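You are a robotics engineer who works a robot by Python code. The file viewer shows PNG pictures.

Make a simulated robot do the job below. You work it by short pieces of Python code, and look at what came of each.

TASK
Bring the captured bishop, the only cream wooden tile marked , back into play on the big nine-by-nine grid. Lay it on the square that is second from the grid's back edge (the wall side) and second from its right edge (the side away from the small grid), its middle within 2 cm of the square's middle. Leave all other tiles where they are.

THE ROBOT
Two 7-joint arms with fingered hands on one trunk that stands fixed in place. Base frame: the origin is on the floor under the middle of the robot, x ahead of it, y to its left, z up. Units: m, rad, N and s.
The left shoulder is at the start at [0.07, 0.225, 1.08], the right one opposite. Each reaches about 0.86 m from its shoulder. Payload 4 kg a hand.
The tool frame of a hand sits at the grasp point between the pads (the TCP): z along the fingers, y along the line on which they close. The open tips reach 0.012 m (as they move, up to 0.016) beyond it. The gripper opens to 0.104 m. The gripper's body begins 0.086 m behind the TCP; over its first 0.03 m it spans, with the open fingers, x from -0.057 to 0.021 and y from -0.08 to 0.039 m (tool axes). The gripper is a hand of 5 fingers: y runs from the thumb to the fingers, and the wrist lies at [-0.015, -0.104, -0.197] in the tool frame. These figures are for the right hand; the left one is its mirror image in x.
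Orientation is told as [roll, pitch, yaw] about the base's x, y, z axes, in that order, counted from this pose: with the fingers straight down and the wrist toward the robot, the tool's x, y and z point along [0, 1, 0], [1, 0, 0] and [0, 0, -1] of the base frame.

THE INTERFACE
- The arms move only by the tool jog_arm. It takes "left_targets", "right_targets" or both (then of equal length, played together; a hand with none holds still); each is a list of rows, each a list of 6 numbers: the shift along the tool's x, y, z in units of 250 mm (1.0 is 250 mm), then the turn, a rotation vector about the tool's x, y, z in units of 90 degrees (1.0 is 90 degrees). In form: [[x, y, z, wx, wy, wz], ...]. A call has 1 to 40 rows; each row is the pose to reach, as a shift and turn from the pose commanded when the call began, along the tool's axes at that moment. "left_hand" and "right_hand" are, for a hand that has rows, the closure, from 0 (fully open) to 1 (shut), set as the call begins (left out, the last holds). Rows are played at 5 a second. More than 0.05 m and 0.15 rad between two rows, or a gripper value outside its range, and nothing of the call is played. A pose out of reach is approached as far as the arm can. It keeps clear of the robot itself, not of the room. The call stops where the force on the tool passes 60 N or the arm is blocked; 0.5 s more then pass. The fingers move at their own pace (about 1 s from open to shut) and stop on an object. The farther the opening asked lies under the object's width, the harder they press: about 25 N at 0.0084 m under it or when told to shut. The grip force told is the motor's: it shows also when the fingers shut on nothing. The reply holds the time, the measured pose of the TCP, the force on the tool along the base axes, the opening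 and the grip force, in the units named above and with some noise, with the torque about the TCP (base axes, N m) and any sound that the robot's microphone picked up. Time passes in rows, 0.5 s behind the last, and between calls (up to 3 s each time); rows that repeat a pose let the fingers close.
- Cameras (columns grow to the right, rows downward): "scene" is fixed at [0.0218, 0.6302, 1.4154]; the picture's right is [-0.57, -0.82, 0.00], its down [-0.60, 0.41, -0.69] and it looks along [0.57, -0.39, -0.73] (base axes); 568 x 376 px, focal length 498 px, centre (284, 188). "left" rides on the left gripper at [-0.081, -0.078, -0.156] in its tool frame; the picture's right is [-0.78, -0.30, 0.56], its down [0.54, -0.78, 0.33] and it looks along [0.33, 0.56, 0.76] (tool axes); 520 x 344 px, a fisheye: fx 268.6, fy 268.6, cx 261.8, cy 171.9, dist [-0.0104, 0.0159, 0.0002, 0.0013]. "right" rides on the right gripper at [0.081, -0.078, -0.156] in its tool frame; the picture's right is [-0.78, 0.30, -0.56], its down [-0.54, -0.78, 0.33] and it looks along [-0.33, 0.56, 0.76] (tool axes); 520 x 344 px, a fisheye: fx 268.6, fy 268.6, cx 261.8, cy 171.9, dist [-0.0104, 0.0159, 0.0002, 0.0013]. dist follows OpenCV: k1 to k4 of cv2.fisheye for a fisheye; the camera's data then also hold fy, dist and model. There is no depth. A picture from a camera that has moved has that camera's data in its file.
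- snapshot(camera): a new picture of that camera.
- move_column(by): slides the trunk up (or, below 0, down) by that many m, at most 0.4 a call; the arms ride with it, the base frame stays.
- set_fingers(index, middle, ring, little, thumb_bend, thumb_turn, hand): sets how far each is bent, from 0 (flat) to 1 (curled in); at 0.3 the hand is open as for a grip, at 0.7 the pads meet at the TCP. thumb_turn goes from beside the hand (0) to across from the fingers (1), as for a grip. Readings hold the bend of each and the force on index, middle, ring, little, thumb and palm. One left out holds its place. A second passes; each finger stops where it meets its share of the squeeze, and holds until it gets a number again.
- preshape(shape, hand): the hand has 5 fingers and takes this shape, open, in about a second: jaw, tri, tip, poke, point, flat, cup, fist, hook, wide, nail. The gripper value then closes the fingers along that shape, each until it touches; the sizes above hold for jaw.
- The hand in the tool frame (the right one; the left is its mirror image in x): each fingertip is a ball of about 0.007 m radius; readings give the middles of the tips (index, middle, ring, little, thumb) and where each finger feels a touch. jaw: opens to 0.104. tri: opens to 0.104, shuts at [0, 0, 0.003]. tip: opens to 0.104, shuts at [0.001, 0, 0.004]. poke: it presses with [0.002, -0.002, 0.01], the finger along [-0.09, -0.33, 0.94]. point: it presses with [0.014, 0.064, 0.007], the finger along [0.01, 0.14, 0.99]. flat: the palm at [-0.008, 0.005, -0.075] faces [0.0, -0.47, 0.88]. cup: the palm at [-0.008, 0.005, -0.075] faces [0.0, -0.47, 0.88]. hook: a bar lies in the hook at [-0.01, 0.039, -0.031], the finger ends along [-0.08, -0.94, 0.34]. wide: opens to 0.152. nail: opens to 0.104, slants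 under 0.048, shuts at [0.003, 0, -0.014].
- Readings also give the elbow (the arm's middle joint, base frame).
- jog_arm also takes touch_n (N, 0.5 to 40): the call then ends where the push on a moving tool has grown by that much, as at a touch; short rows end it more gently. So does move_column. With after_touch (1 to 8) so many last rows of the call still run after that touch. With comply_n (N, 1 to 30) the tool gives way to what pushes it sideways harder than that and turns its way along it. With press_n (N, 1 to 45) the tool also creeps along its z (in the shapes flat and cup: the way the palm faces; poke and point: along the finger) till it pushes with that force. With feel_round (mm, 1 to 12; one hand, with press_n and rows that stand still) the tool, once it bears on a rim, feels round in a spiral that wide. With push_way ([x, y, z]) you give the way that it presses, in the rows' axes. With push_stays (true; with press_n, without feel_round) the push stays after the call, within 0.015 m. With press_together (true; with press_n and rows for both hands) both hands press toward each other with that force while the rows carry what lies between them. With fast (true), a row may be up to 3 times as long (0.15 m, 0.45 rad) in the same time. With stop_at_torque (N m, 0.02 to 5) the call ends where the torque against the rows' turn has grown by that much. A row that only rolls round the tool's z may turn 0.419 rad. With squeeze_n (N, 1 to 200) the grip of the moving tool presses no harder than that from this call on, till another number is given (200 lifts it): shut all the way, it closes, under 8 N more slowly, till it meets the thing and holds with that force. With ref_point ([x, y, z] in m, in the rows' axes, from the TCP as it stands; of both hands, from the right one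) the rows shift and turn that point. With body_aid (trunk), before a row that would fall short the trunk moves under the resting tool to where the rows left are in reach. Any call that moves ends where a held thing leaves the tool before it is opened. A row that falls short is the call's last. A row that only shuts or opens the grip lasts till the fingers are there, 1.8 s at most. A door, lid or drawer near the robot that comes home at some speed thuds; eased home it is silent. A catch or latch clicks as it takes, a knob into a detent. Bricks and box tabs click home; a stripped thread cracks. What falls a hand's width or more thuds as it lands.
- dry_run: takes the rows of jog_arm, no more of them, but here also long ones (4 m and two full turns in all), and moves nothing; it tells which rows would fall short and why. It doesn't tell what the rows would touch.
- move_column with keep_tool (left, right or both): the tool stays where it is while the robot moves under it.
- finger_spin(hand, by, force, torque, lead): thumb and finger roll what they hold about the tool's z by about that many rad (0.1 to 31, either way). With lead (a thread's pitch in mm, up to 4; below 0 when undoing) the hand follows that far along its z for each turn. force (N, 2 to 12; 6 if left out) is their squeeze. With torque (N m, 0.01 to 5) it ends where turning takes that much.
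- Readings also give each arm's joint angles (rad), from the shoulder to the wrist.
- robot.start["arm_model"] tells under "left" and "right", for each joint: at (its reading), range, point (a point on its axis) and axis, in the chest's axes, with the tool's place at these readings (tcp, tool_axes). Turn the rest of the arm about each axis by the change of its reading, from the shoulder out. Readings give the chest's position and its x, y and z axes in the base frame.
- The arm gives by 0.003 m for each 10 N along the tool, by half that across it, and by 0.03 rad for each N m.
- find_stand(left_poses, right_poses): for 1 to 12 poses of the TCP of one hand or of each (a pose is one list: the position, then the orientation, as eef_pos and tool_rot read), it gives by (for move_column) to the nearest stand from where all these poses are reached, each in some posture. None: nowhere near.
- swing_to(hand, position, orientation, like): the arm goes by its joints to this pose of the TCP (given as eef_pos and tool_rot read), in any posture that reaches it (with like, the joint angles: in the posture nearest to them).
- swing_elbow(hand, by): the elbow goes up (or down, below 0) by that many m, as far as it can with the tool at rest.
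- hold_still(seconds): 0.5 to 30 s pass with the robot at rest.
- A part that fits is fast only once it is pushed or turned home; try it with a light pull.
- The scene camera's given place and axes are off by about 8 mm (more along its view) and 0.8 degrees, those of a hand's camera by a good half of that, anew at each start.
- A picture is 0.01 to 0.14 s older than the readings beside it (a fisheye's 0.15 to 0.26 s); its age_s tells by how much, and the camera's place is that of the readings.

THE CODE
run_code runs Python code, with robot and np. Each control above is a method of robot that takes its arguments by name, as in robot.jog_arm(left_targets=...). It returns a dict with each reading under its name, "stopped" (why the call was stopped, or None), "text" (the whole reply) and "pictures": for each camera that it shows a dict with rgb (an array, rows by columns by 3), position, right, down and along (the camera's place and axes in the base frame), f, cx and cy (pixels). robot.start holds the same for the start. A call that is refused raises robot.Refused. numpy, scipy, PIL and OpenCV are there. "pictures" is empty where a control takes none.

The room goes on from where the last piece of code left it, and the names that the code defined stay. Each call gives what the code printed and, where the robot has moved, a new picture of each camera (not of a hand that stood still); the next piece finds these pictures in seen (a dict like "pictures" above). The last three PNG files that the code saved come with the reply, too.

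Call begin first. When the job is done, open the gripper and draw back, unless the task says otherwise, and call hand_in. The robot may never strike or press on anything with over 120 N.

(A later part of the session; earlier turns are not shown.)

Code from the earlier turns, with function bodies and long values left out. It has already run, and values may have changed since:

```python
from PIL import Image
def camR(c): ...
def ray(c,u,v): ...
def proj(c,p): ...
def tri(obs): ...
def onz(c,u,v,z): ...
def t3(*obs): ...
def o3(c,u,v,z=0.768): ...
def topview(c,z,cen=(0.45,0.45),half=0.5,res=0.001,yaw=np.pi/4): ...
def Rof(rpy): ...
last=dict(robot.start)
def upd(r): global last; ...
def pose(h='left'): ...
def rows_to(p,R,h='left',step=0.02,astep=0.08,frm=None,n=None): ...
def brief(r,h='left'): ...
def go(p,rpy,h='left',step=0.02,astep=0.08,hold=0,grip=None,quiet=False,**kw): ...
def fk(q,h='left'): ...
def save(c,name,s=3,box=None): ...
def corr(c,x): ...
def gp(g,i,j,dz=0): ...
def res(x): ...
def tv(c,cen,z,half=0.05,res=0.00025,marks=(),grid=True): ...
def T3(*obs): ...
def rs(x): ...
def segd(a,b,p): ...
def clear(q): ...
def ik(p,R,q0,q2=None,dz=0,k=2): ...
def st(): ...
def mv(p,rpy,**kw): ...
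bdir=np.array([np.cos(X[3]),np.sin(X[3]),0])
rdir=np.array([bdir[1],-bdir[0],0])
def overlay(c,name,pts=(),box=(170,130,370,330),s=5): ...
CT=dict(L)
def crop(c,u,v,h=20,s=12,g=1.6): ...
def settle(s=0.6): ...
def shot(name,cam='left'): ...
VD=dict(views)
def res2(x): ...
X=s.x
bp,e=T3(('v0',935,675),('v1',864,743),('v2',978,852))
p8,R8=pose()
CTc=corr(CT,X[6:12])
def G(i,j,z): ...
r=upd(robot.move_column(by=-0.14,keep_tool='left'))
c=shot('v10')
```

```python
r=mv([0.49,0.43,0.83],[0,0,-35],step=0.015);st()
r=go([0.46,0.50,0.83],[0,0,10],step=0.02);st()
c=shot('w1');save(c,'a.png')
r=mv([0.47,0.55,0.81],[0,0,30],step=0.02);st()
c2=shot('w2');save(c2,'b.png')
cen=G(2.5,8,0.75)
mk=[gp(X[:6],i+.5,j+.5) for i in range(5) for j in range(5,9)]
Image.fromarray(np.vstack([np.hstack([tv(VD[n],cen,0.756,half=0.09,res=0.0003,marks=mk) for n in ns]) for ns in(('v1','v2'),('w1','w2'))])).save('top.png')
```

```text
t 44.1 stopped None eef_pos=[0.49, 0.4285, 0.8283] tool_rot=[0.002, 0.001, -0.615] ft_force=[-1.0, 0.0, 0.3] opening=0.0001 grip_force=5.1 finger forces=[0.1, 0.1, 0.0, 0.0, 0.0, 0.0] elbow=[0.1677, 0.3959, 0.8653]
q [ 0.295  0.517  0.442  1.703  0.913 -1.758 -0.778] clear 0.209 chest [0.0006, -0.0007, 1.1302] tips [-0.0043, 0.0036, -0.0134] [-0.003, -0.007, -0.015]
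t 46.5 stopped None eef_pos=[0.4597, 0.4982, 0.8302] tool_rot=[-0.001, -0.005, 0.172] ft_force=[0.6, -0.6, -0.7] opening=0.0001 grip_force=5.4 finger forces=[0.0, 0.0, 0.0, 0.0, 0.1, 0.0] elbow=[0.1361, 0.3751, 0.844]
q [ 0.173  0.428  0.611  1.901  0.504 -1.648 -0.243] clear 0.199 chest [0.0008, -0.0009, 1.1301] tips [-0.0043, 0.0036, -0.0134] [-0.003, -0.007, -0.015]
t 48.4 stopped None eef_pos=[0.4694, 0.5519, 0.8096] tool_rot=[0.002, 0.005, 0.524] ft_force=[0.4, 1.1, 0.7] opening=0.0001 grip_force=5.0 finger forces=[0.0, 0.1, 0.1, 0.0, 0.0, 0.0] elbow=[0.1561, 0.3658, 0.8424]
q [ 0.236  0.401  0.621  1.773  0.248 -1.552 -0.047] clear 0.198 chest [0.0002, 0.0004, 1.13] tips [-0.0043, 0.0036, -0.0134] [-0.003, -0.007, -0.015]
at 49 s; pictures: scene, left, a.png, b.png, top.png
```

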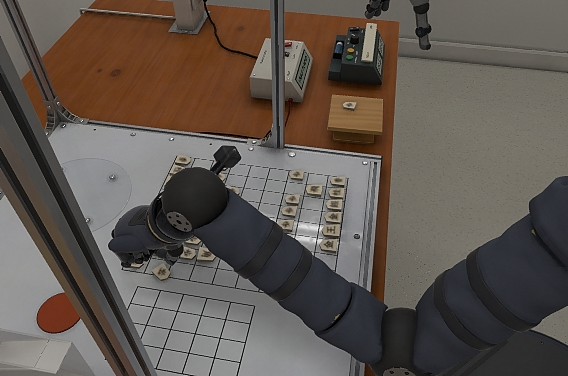

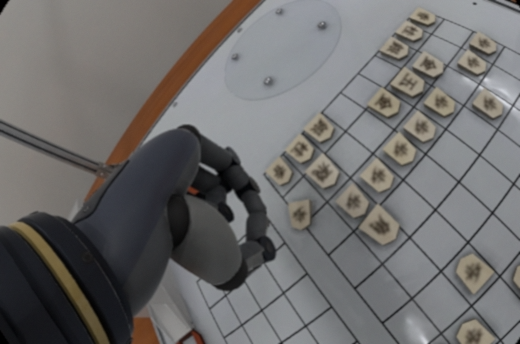

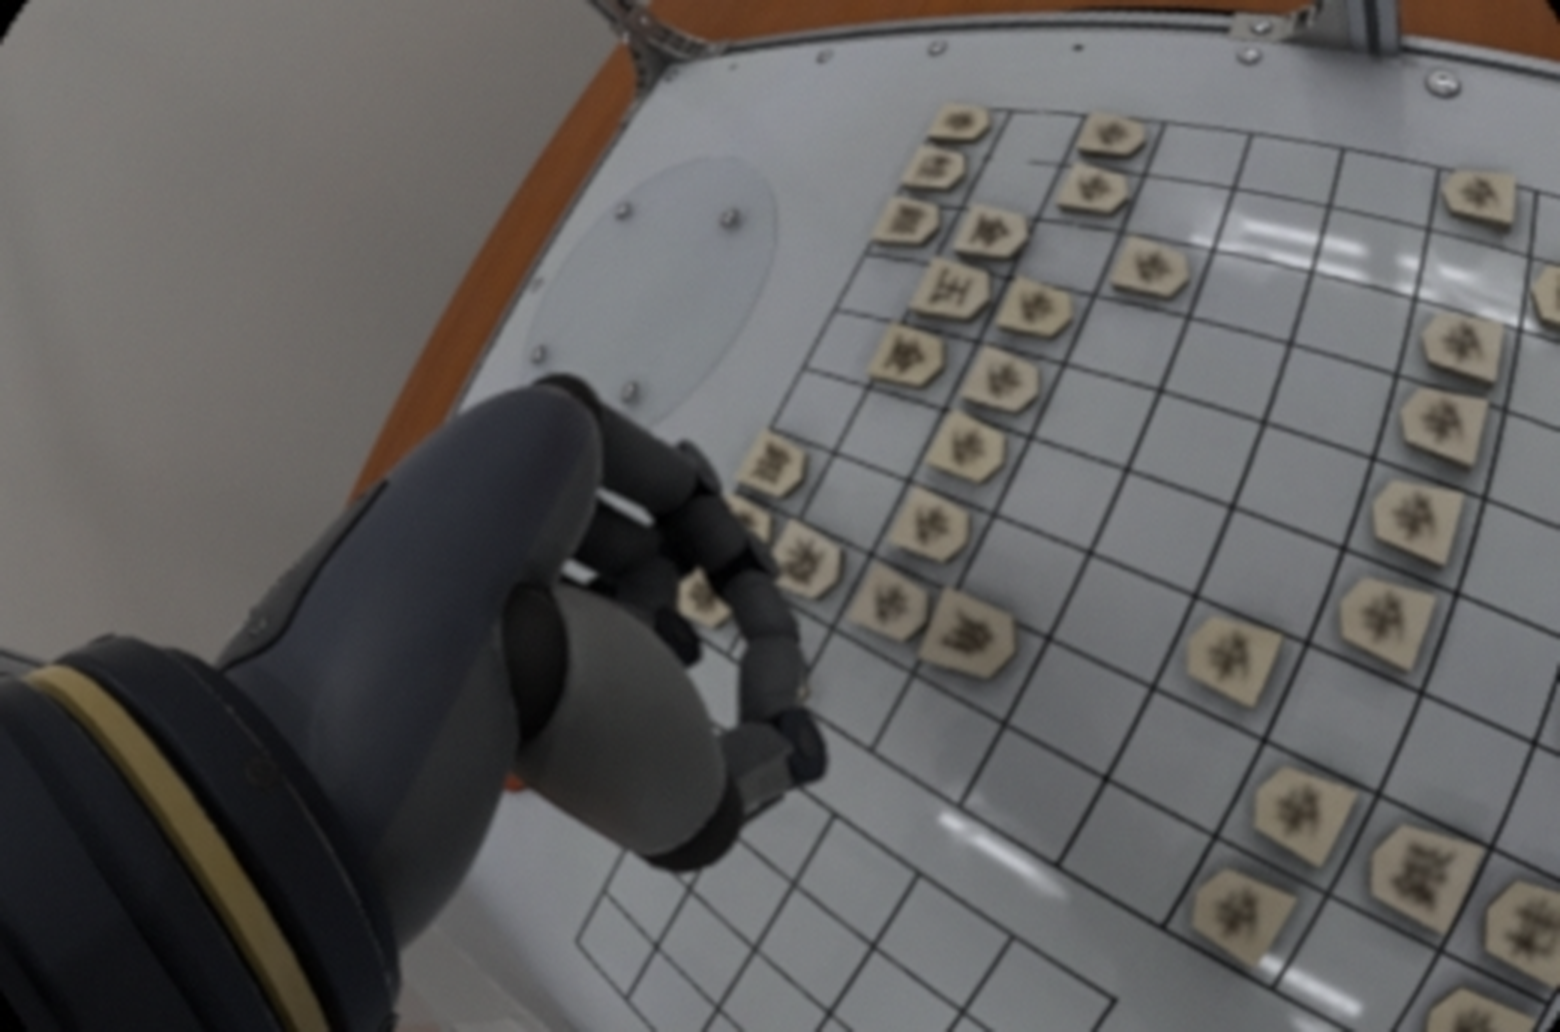

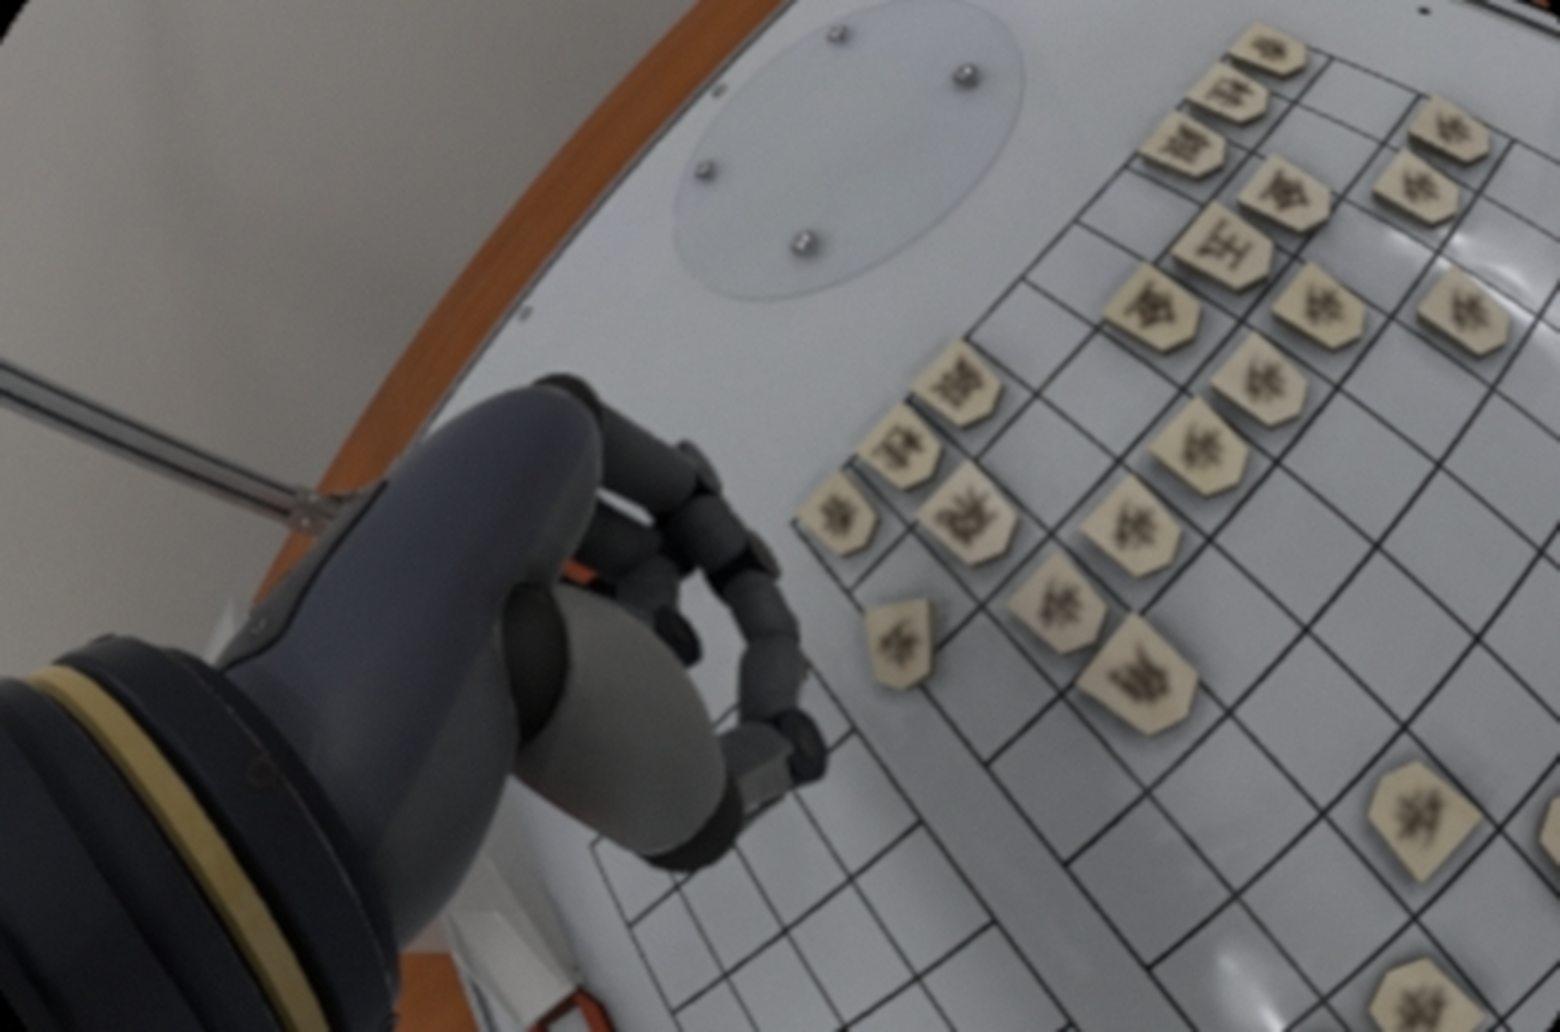

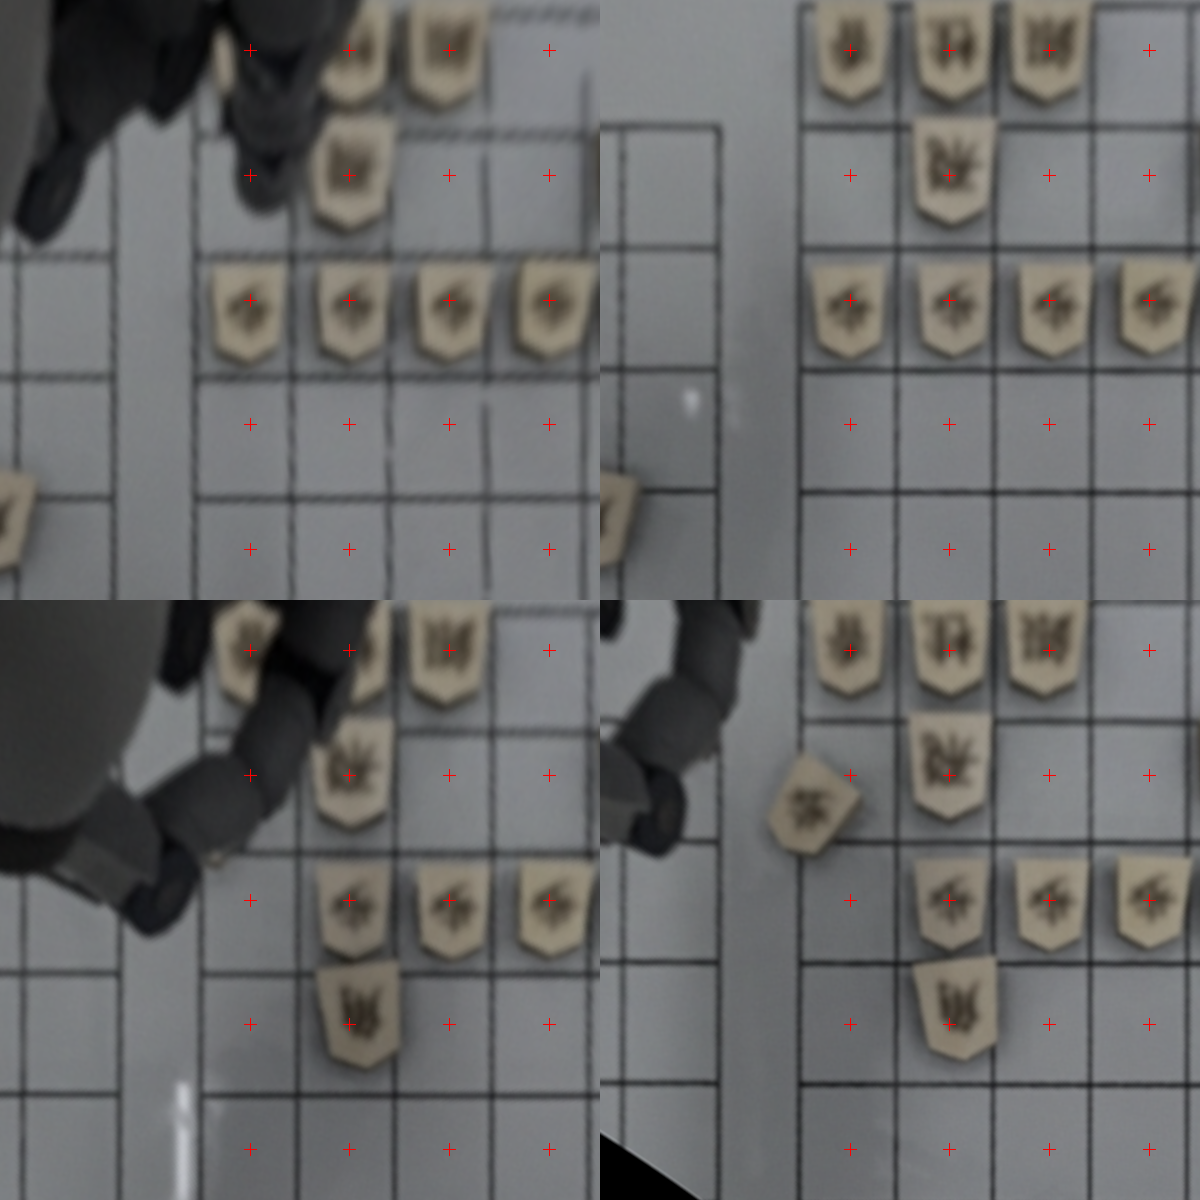

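```python
r=upd(robot.swing_elbow(hand='left',by=0.03));brief(r);st()
r=upd(robot.preshape(shape='tip',hand='left'));brief(r);st()
r=upd(robot.jog_arm(left_targets=[[0]*6]*6,left_hand=1.0,squeeze_n=5));brief(r);print(r['left_fingertips'],r['left_bend'])
c=shot('w3');overlay(c,'a.png');brief(last);print(last['left_fingertips'])
Image.fromarray(np.hstack([tv(VD['w2'],G(2.5,8.3,0),0.7555,half=0.06,res=0.0002,marks=mk),tv(VD['w3'],G(2.5,8.3,0),0.7555,half=0.06,res=0.0002,marks=mk)])).save('top.png')
```

```text
t 49.9 stopped None eef_pos=[0.4691, 0.5517, 0.8097] tool_rot=[0.006, 0.005, 0.522] ft_force=[-0.3, 0.2, -0.6] opening=0.0001 grip_force=4.9 finger forces=[0.0, 0.0, 0.1, 0.1, 0.1, 0.0] elbow=[0.1132, 0.4213, 0.8691]
q [ 0.086  0.616  0.469  1.775  0.431 -1.463  0.204] clear 0.172 chest [0.0001, 0.0005, 1.1305] tips [-0.0043, 0.0036, -0.0134] [-0.003, -0.007, -0.015]
t 50.8 stopped None eef_pos=[0.4694, 0.5515, 0.8099] tool_rot=[0.004, 0.003, 0.522] ft_force=[0.2, -0.9, 1.1] opening=0.096 grip_force=0.0 finger forces=[0.0, 0.0, 0.1, 0.0, 0.0, 0.0] elbow=[0.1076, 0.4236, 0.8681]
q [ 0.086  0.614  0.473  1.775  0.433 -1.463  0.201] clear 0.172 chest [0.0003, 0.0003, 1.1305] tips [0.0001, 0.056, 0.0028] [0.0008, -0.0559, 0.0029]
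t 55.7 stopped None eef_pos=[0.4694, 0.5515, 0.8099] tool_rot=[0.004, 0.003, 0.522] ft_force=[0.7, 0.4, 0.6] opening=0.0001 grip_force=5.2 finger forces=[0.0, 0.0, 0.0, 0.0, 0.0, 0.1] elbow=[0.1076, 0.4236, 0.8681]
[[-0.0016, 0.0027, 0.0041], [0.0092, -0.0032, -0.0537], [0.0246, -0.0071, -0.0608], [0.0364, -0.0079, -0.0665], [0.0003, -0.0078, 0.0033]] [0.69, 0.97, 0.99, 1.0, 0.7, 1.0]
t 56.3 stopped None eef_pos=[0.4694, 0.5515, 0.8099] tool_rot=[0.004, 0.003, 0.522] ft_force=[0.1, 0.2, -0.6] opening=0.0001 grip_force=5.1 finger forces=[0.1, 0.0, 0.0, 0.0, 0.1, 0.1] elbow=[0.1076, 0.4236, 0.8681]
[[-0.0023, 0.0038, 0.0039], [0.0092, -0.0032, -0.0537], [0.0253, -0.0061, -0.062], [0.0363, -0.0073, -0.0672], [0.0006, -0.0059, 0.0022]]
at 56 s; pictures: scene, a.png, top.png
```

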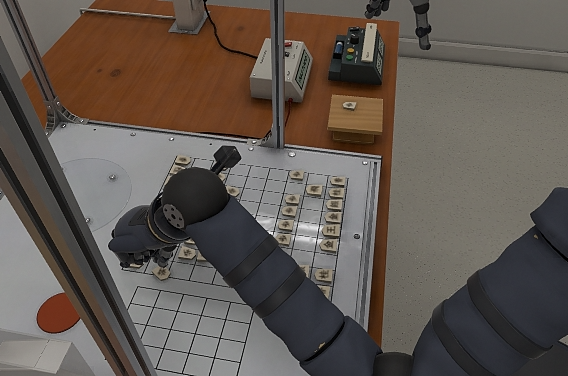

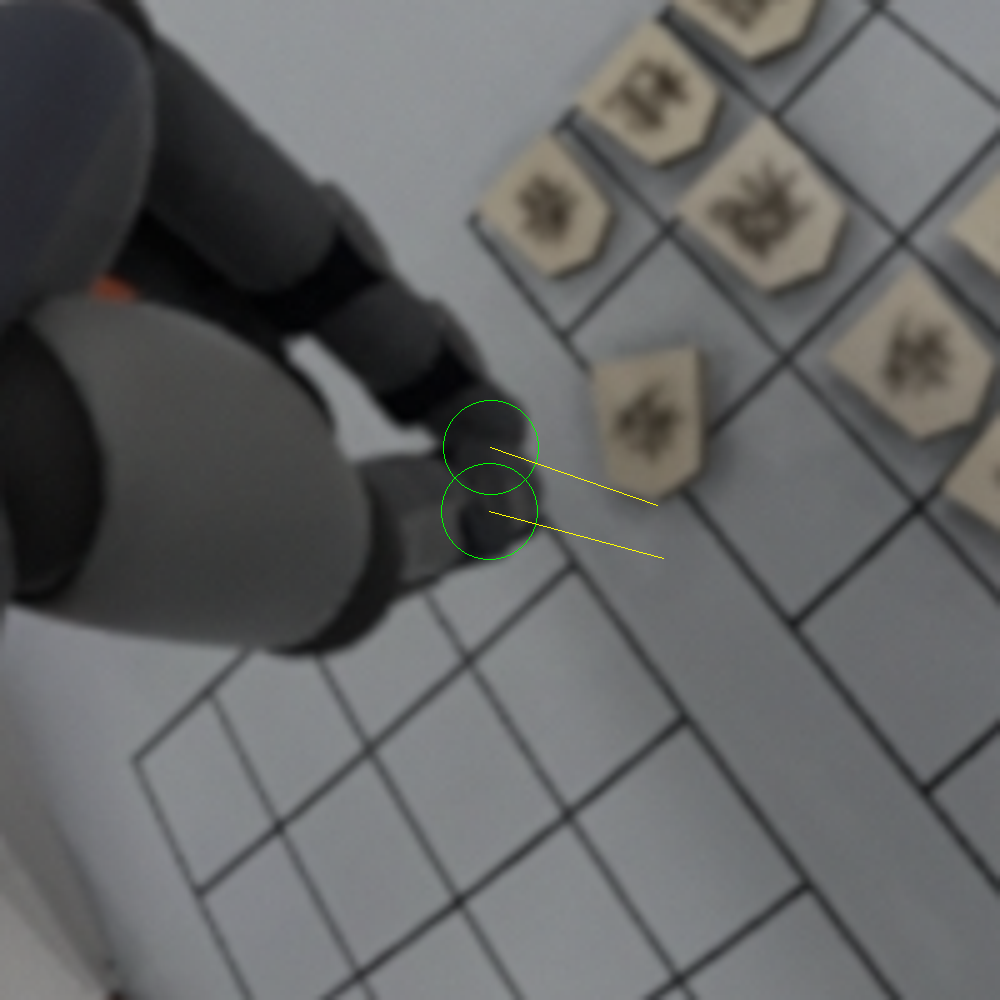

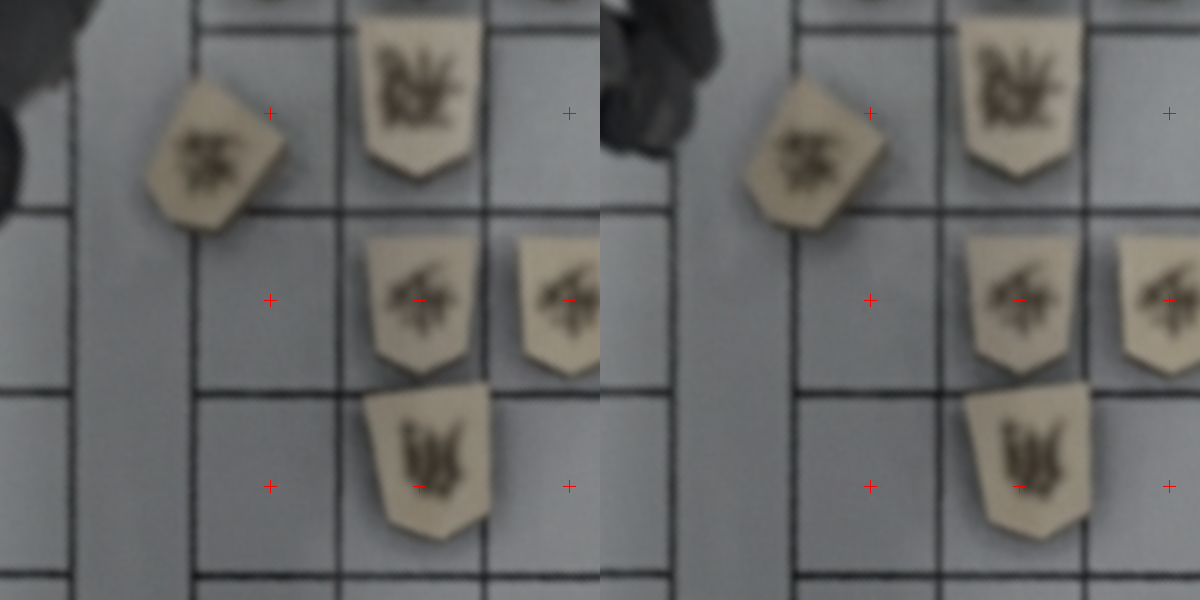

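```python
def px2w(uv,cen,res,n,z=0.7555):
    uv=np.array(uv,float);p=np.array([cen[0],cen[1],z])+np.multiply.outer((uv[...,0]-n/2)*res,rdir)-np.multiply.outer((uv[...,1]-n/2)*res,bdir);return p
def centroid(P_):
    x,y=P_[:,0],P_[:,1];x1,y1=np.roll(x,-1),np.roll(y,-1);cr=x*y1-x1*y;A=cr.sum()/2
    return np.array([((x+x1)*cr).sum()/(6*A),((y+y1)*cr).sum()/(6*A),P_[0,2]])
def ij(p):
    q=np.array(p)-X[:3];return np.array([-q@bdir/X[4],-q@rdir/X[5]])
cen=G(2.5,8.3,0)
pw=px2w([(201,77),(288,141),(218,231),(165,220),(143,178)],cen,0.0002,600);pc=centroid(pw)
nb=px2w([(366,238),(479,238),(467,352),(421,375),(376,352)],cen,0.0002,600);nc=centroid(nb)
bw=px2w([(363,396),(488,382),(490,511),(441,540),(389,522)],cen,0.0002,600);bc=centroid(bw)
home=nc-0.0312*rdir
print(pc,ij(pc),home,ij(home),np.linalg.norm(home-pc),bc,ij(bc))
r=upd(robot.jog_arm(left_targets=[[0]*6]*6,left_hand=0.99));settle();print(last['left_fingertips'],last['left_opening'])
def tipmid():
    return (np.array(last['left_fingertips'][0])+np.array(last['left_fingertips'][4]))/2
def tcp_for(pt,rpy,z):
    R=Rof(np.radians(rpy));p=np.array(pt)-R@tipmid();p[2]=z;return p
r=mv(tcp_for(pc,[0,0,8.6],0.78),[0,0,8.6],step=0.012);st()
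c=shot('w4');brief(last);overlay(c,'a.png',list(pw)+[pc])
p,R=pose();print(p+R@tipmid()-pc)
```

```text
[0.4884 0.5516 0.7555] [1.7612 8.8947] [0.4766 0.5242 0.7555] [2.5035 8.5221] 0.029905597947112925 [0.4777 0.4783 0.7555] [3.3468 7.406 ]
[[-0.0023, 0.0038, 0.0039], [0.0092, -0.0029, -0.0574], [0.0249, -0.0053, -0.0645], [0.0374, -0.0054, -0.0685], [0.0006, -0.0059, 0.0022]] 0.0001
t 64.4 stopped None eef_pos=[0.4909, 0.5532, 0.78] tool_rot=[-0.001, -0.001, 0.148] ft_force=[0.2, 0.1, -0.3] opening=0.0001 grip_force=4.7 finger forces=[0.0, 0.0, 0.0, 0.1, 0.1, 0.0] elbow=[0.1132, 0.4384, 0.882]
q [ 0.098  0.677  0.436  1.576  0.724 -1.302 -0.201] clear 0.147 chest [0.0003, 0.0004, 1.1305] tips [-0.0023, 0.0038, 0.0039] [0.0006, -0.0059, 0.0022]
t 65.0 stopped None eef_pos=[0.4907, 0.5531, 0.7802] tool_rot=[-0.001, -0.001, 0.15] ft_force=[-0.8, -0.2, -0.1] opening=0.0001 grip_force=5.0 finger forces=[0.0, 0.0, 0.0, 0.1, 0.1, 0.0] elbow=[0.1124, 0.4369, 0.8817]
[0.0014 0.0005 0.0216]
at 65 s; pictures: scene, left, a.png
```

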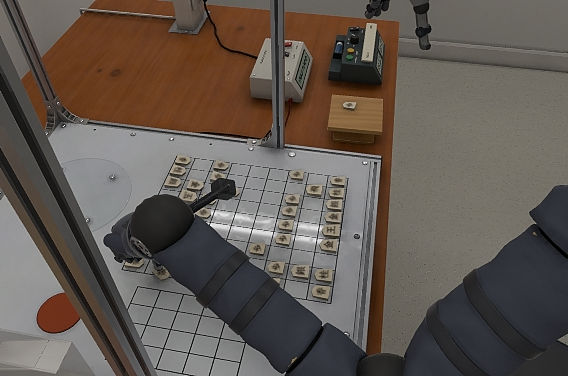

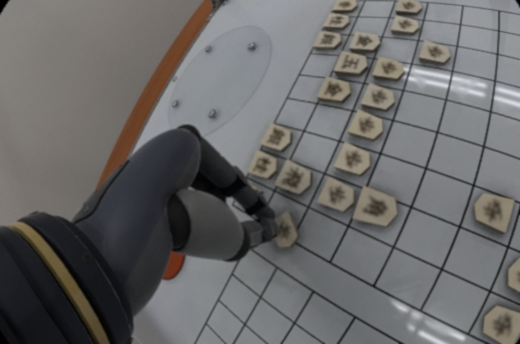

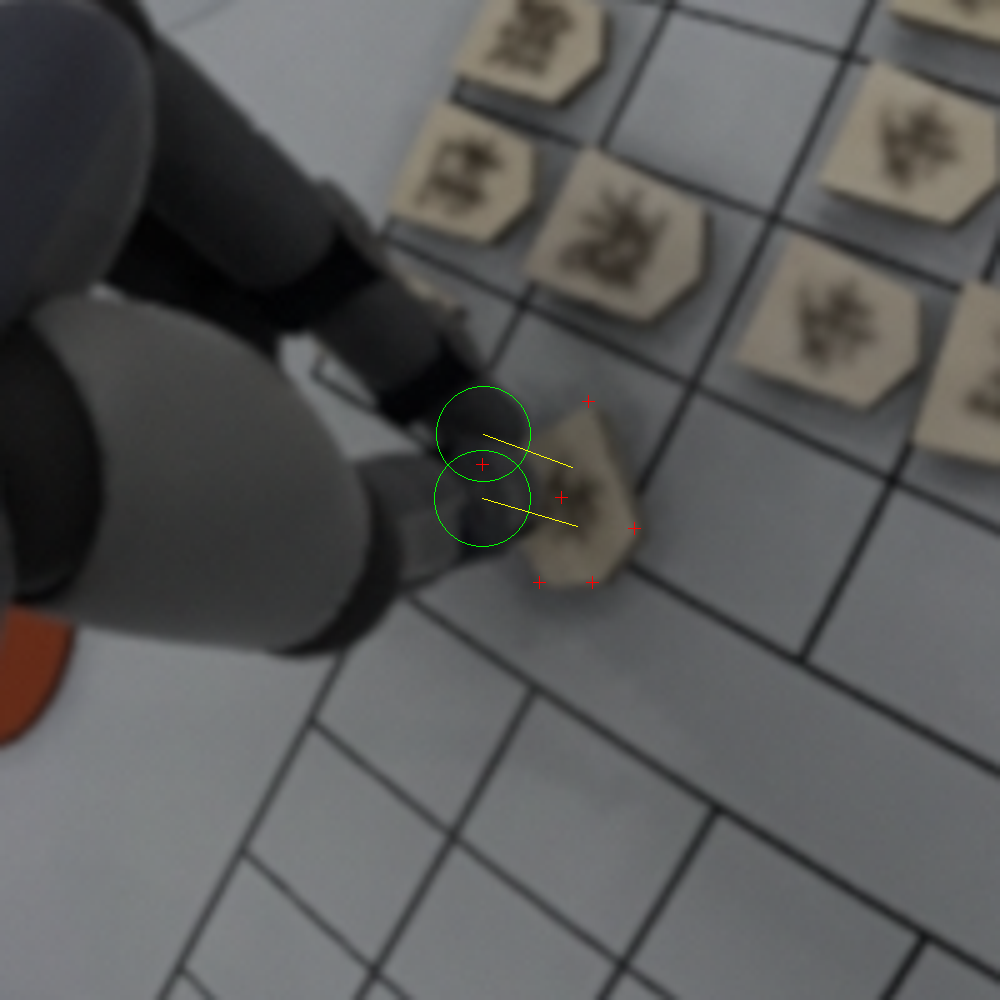

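```python
r=upd(robot.jog_arm(left_targets=[[0]*6]*4,left_hand=0.92));settle();print(last['left_fingertips'],last['left_opening'])
r=upd(robot.jog_arm(left_targets=[[0]*6]*4,left_hand=0.98));settle();print(last['left_fingertips'],last['left_opening'],last['left_grip_force'])
c=shot('w5');brief(last);overlay(c,'a.png',list(pw)+[pc])
```

```text
[[-0.0006, 0.0089, 0.0044], [0.0094, -0.0029, -0.0472], [0.0251, -0.0068, -0.0546], [0.0355, -0.009, -0.0623], [-0.0001, -0.0123, 0.003]] 0.0001
[[-0.0026, 0.0036, 0.0035], [0.0094, -0.0029, -0.0472], [0.0251, -0.0068, -0.0546], [0.0355, -0.009, -0.0623], [0.0001, -0.0094, 0.0028]] 0.0001 0.1
t 74.2 stopped None eef_pos=[0.4906, 0.5531, 0.7802] tool_rot=[-0.001, -0.001, 0.15] ft_force=[0.9, -0.3, 0.5] opening=0.0001 grip_force=0.1 finger forces=[0.0, 0.0, 0.1, 0.0, 0.1, 0.0] elbow=[0.1124, 0.4369, 0.8817]
at 74 s; pictures: scene, a.png
```

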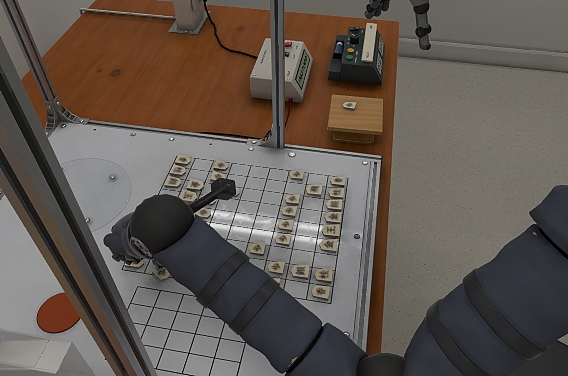

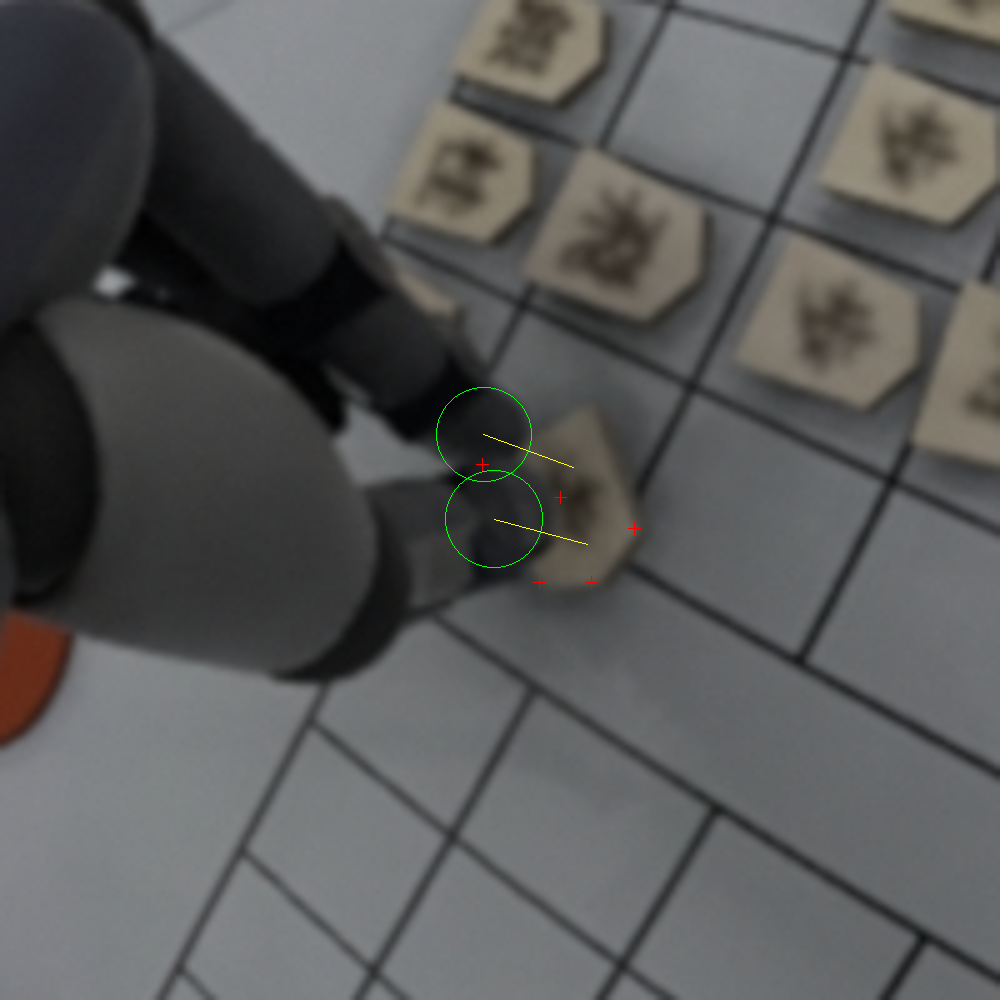

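```python
def touchinfo(): print('touch',last.get('left_touch'),'ff',last['left_finger forces'],'F',last['left_ft_force'])
_u=upd
def upd(r):
    last.pop('left_touch',None) if 'left_eef_pos' in r else None
    return _u(r)
r=mv(tcp_for(pc,[0,0,8.6],0.772),[0,0,8.6],step=0.003,touch_n=2);settle();brief(last)
p,R=pose();print(p+R@tipmid()-pc)
r=mv(tcp_for(pc,[0,0,8.6],0.760),[0,0,8.6],step=0.001,touch_n=1.5);touchinfo()
c=shot('w6');brief(last);touchinfo();overlay(c,'a.png',list(pw)+[pc])
p,R=pose();print(p+R@tipmid()-pc)
```

```text
t 77.4 stopped None eef_pos=[0.492, 0.5515, 0.7706] tool_rot=[-0.001, -0.001, 0.15] ft_force=[0.6, -0.1, 0.1] opening=0.0001 grip_force=0.1 finger forces=[0.1, 0.1, 0.0, 0.1, 0.1, 0.0] elbow=[0.1125, 0.4387, 0.8801]
t 78.0 stopped None eef_pos=[0.492, 0.5515, 0.7707] tool_rot=[-0.001, -0.001, 0.15] ft_force=[-0.6, 0.9, 0.3] opening=0.0001 grip_force=0.0 finger forces=[0.0, 0.0, 0.0, 0.0, 0.0, 0.1] elbow=[0.1125, 0.4387, 0.8801]
[ 0.0009 -0.0018  0.012 ]
t 79.8 stopped stopped in row 6 (left hand): the force on the tool changed by as much as was asked; the commanded pose now lies on the row's line, as far along as the tool got eef_pos=[0.4915, 0.5519, 0.767] tool_rot=[-0.001, -0.001, 0.15] ft_force=[-0.1, 0.7, 0.2] opening=0.009 grip_force=0.1 finger forces=[0.0, 0.1, 0.0, 0.1, 0.2, 0.0] elbow=[0.1085, 0.4362, 0.8796]
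touch None ff [0.0, 0.1, 0.0, 0.1, 0.2, 0.0] F [-0.1, 0.7, 0.2]
t 80.4 stopped None eef_pos=[0.4916, 0.5519, 0.7671] tool_rot=[-0.001, -0.001, 0.15] ft_force=[0.5, -0.4, 0.4] opening=0.0026 grip_force=2.4 finger forces=[0.0, 0.0, 0.0, 0.0, 0.0, 0.0] elbow=[0.1096, 0.4382, 0.8808]
touch None ff [0.0, 0.0, 0.0, 0.0, 0.0, 0.0] F [0.5, -0.4, 0.4]
[ 0.0034 -0.0002  0.0089]
at 80 s; pictures: scene, left, a.png
```

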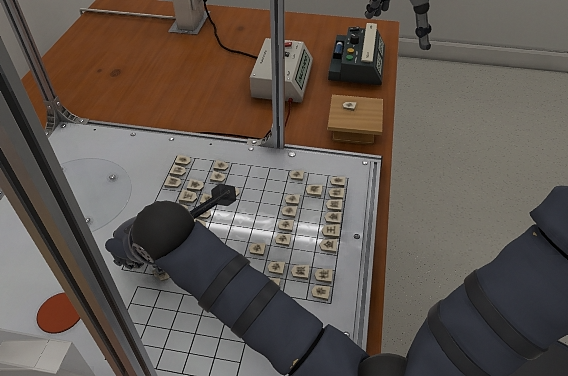

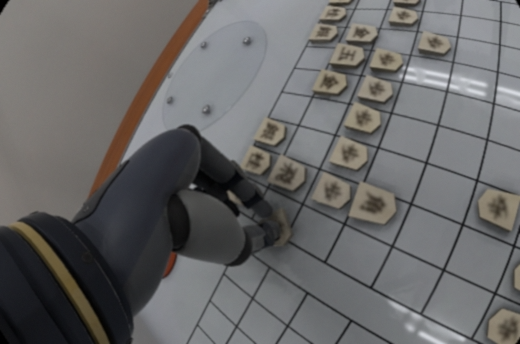

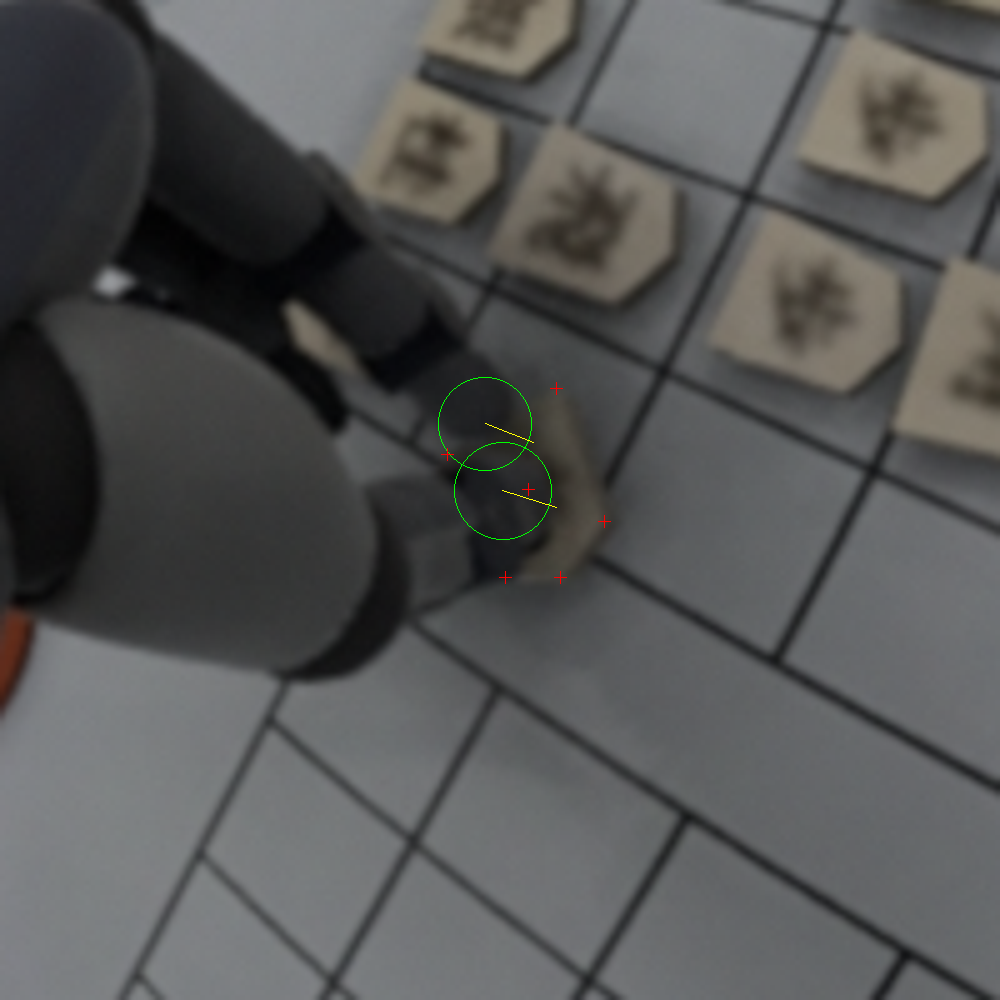

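```python
settle(1.5);brief(last);print(last['left_fingertips'])
p,R=pose();print(p+R@tipmid()-pc)
```

```text
t 81.9 stopped None eef_pos=[0.4916, 0.552, 0.7674] tool_rot=[-0.001, -0.001, 0.15] ft_force=[-0.4, 0.4, 0.7] opening=0.0021 grip_force=0.1 finger forces=[0.1, 0.0, 0.0, 0.1, 0.3, 0.0] elbow=[0.1137, 0.4351, 0.8816]
[[-0.0005, 0.0082, 0.0043], [0.008, -0.0039, -0.0465], [0.0248, -0.0063, -0.0549], [0.0365, -0.0075, -0.0622], [-0.0005, -0.0094, 0.0032]]
[ 0.0027 -0.0002  0.0081]
at 82 s; pictures: scene
```

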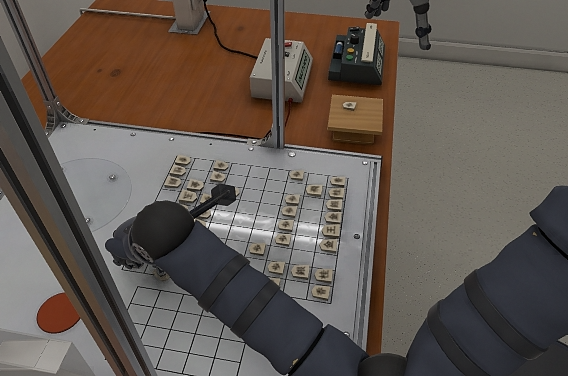

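```python
def rel(dp,drv=(0,0,0),n=3,hold=0,**kw):
    p,R=pose();a=R.T@np.array(dp,float);w=R.T@np.radians(drv)
    rows=[list(map(float,np.r_[a*i/n/0.25,w*i/n/(np.pi/2)])) for i in range(1,n+1)];rows+=[rows[-1]]*hold
    r=upd(robot.jog_arm(left_targets=rows,**kw));return r
p,R=pose();e=pc-0.0005*R[:,1]-(p+R@tipmid())
r=rel([e[0],e[1],0.002]);settle();brief(last);p,R=pose();print(p+R@tipmid()-pc)
r=rel([0,0,0],n=1,hold=9,press_n=2.5);brief(r);touchinfo();print(last['left_fingertips'])
c=shot('w7');brief(last);touchinfo();overlay(c,'a.png',list(pw)+[pc]);p,R=pose();print(p+R@tipmid()-pc)
```

```text
t 83.3 stopped None eef_pos=[0.4898, 0.5539, 0.7684] tool_rot=[-0.001, -0.001, 0.15] ft_force=[0.3, 0.4, 0.4] opening=0.0017 grip_force=0.1 finger forces=[0.0, 0.1, 0.0, 0.0, 0.0, 0.1] elbow=[0.1114, 0.4339, 0.8775]
[0.0008 0.0019 0.0094]
t 85.8 stopped None eef_pos=[0.4889, 0.5533, 0.767] tool_rot=[-0.001, -0.001, 0.15] ft_force=[0.8, 0.6, 3.9] opening=0.0046 grip_force=0.0 finger forces=[1.2, 0.1, 0.0, 0.0, 1.9, 0.0] elbow=[0.1105, 0.4363, 0.8756]
touch [[-0.0011, 0.0068, 0.0103], None, None, None, [-0.0041, -0.0129, 0.0114]] ff [1.2, 0.1, 0.0, 0.0, 1.9, 0.0] F [0.8, 0.6, 3.9]
[[-0.0005, 0.0082, 0.0043], [0.008, -0.0039, -0.0465], [0.0248, -0.0063, -0.0549], [0.0365, -0.0075, -0.0622], [-0.0001, -0.0094, 0.0026]]
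t 86.4 stopped None eef_pos=[0.4891, 0.5527, 0.7668] tool_rot=[-0.001, -0.001, 0.15] ft_force=[-0.9, -1.1, 4.4] opening=0.0 grip_force=0.1 finger forces=[0.5, 0.0, 0.1, 0.1, 3.4, 0.0] elbow=[0.1113, 0.4363, 0.8789]
touch [[-0.0014, 0.0067, 0.0095], None, None, None, [-0.0045, -0.0117, 0.0124]] ff [0.5, 0.0, 0.1, 0.1, 3.4, 0.0] F [-0.9, -1.1, 4.4]
[0.0011 0.0002 0.0066]
at 86 s; pictures: scene, a.png
```

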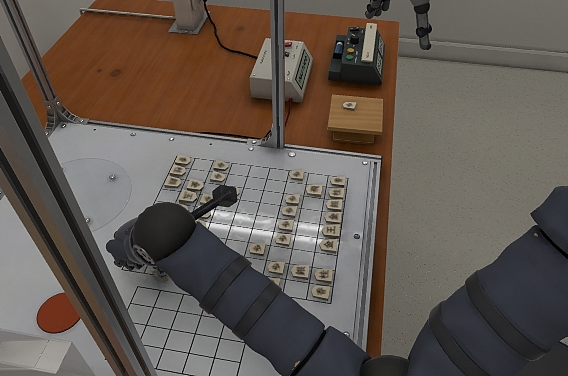

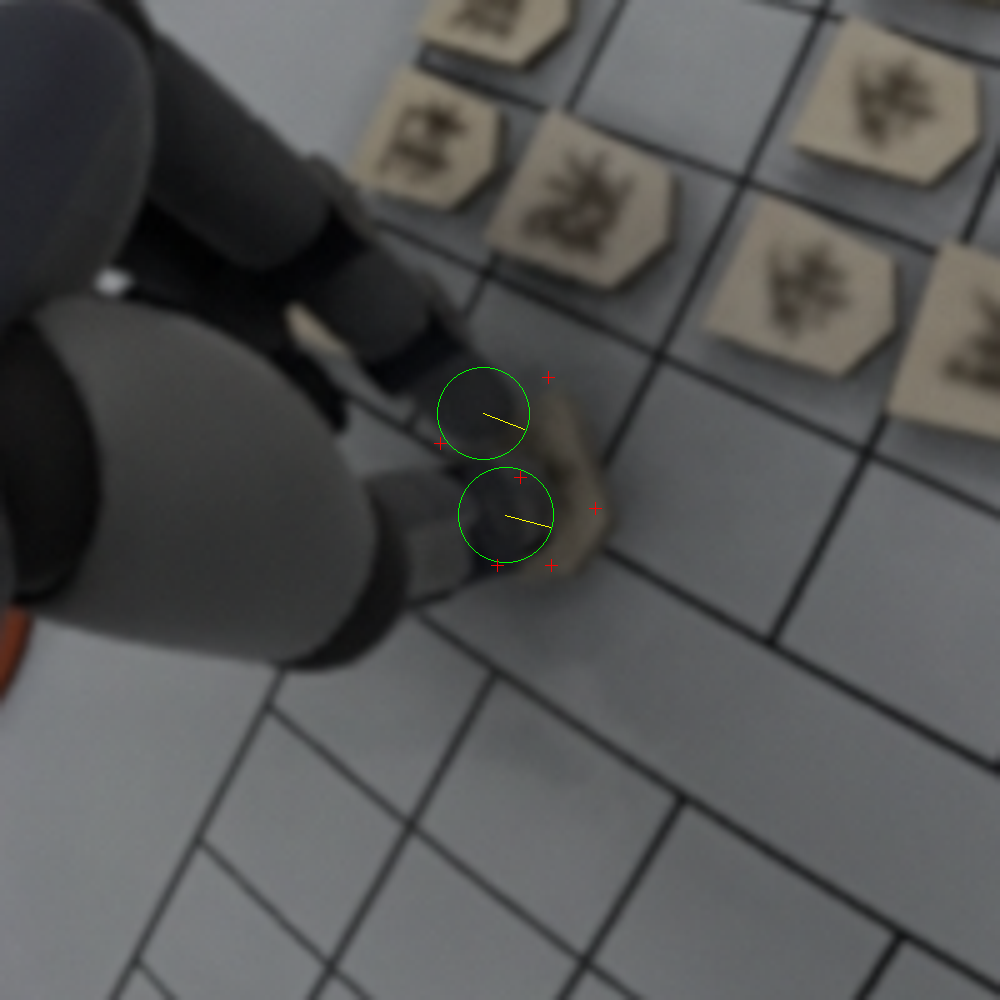

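```python
def drag(dp,dyaw=0,step=0.002,astep=2.5,F=2.5,hold=1):
    n=int(max(1,np.ceil(max(np.linalg.norm(dp)/step,abs(dyaw)/astep))))
    ref=tipmid()+[0,0,0.007]
    r=rel(dp,(0,0,dyaw),n=n,hold=hold,press_n=F,ref_point=list(map(float,ref)));brief(r);touchinfo();return r
r=drag(-0.012*bdir,18)
c=shot('w8');brief(last);touchinfo();overlay(c,'a.png',[home]);p,R=pose();print(ij(p+R@tipmid()))
Image.fromarray(tv(c,G(2.5,8.3,0),0.7555,half=0.06,res=0.00015,marks=mk+[p+R@tipmid()])).save('top.png')
```

```text
t 88.4 stopped None eef_pos=[0.48, 0.5449, 0.7676] tool_rot=[0.003, -0.006, 0.464] ft_force=[0.8, 0.4, 2.2] opening=0.0 grip_force=0.0 finger forces=[3.3, 0.0, 0.0, 0.0, 0.0, 0.0] elbow=[0.1025, 0.4091, 0.858]
touch [[0.0004, 0.0095, 0.011], None, None, None, None] ff [3.3, 0.0, 0.0, 0.0, 0.0, 0.0] F [0.8, 0.4, 2.2]
t 89.0 stopped None eef_pos=[0.48, 0.5449, 0.7676] tool_rot=[0.003, -0.006, 0.464] ft_force=[0.2, 0.8, 2.8] opening=0.0 grip_force=0.0 finger forces=[3.4, 0.0, 0.0, 0.0, 0.0, 0.1] elbow=[0.1025, 0.4091, 0.858]
touch [[0.0008, 0.0091, 0.0109], None, None, None, None] ff [3.4, 0.0, 0.0, 0.0, 0.0, 0.1] F [0.2, 0.8, 2.8]
[2.0646 8.9196]
at 89 s; pictures: scene, left, a.png, top.png
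```

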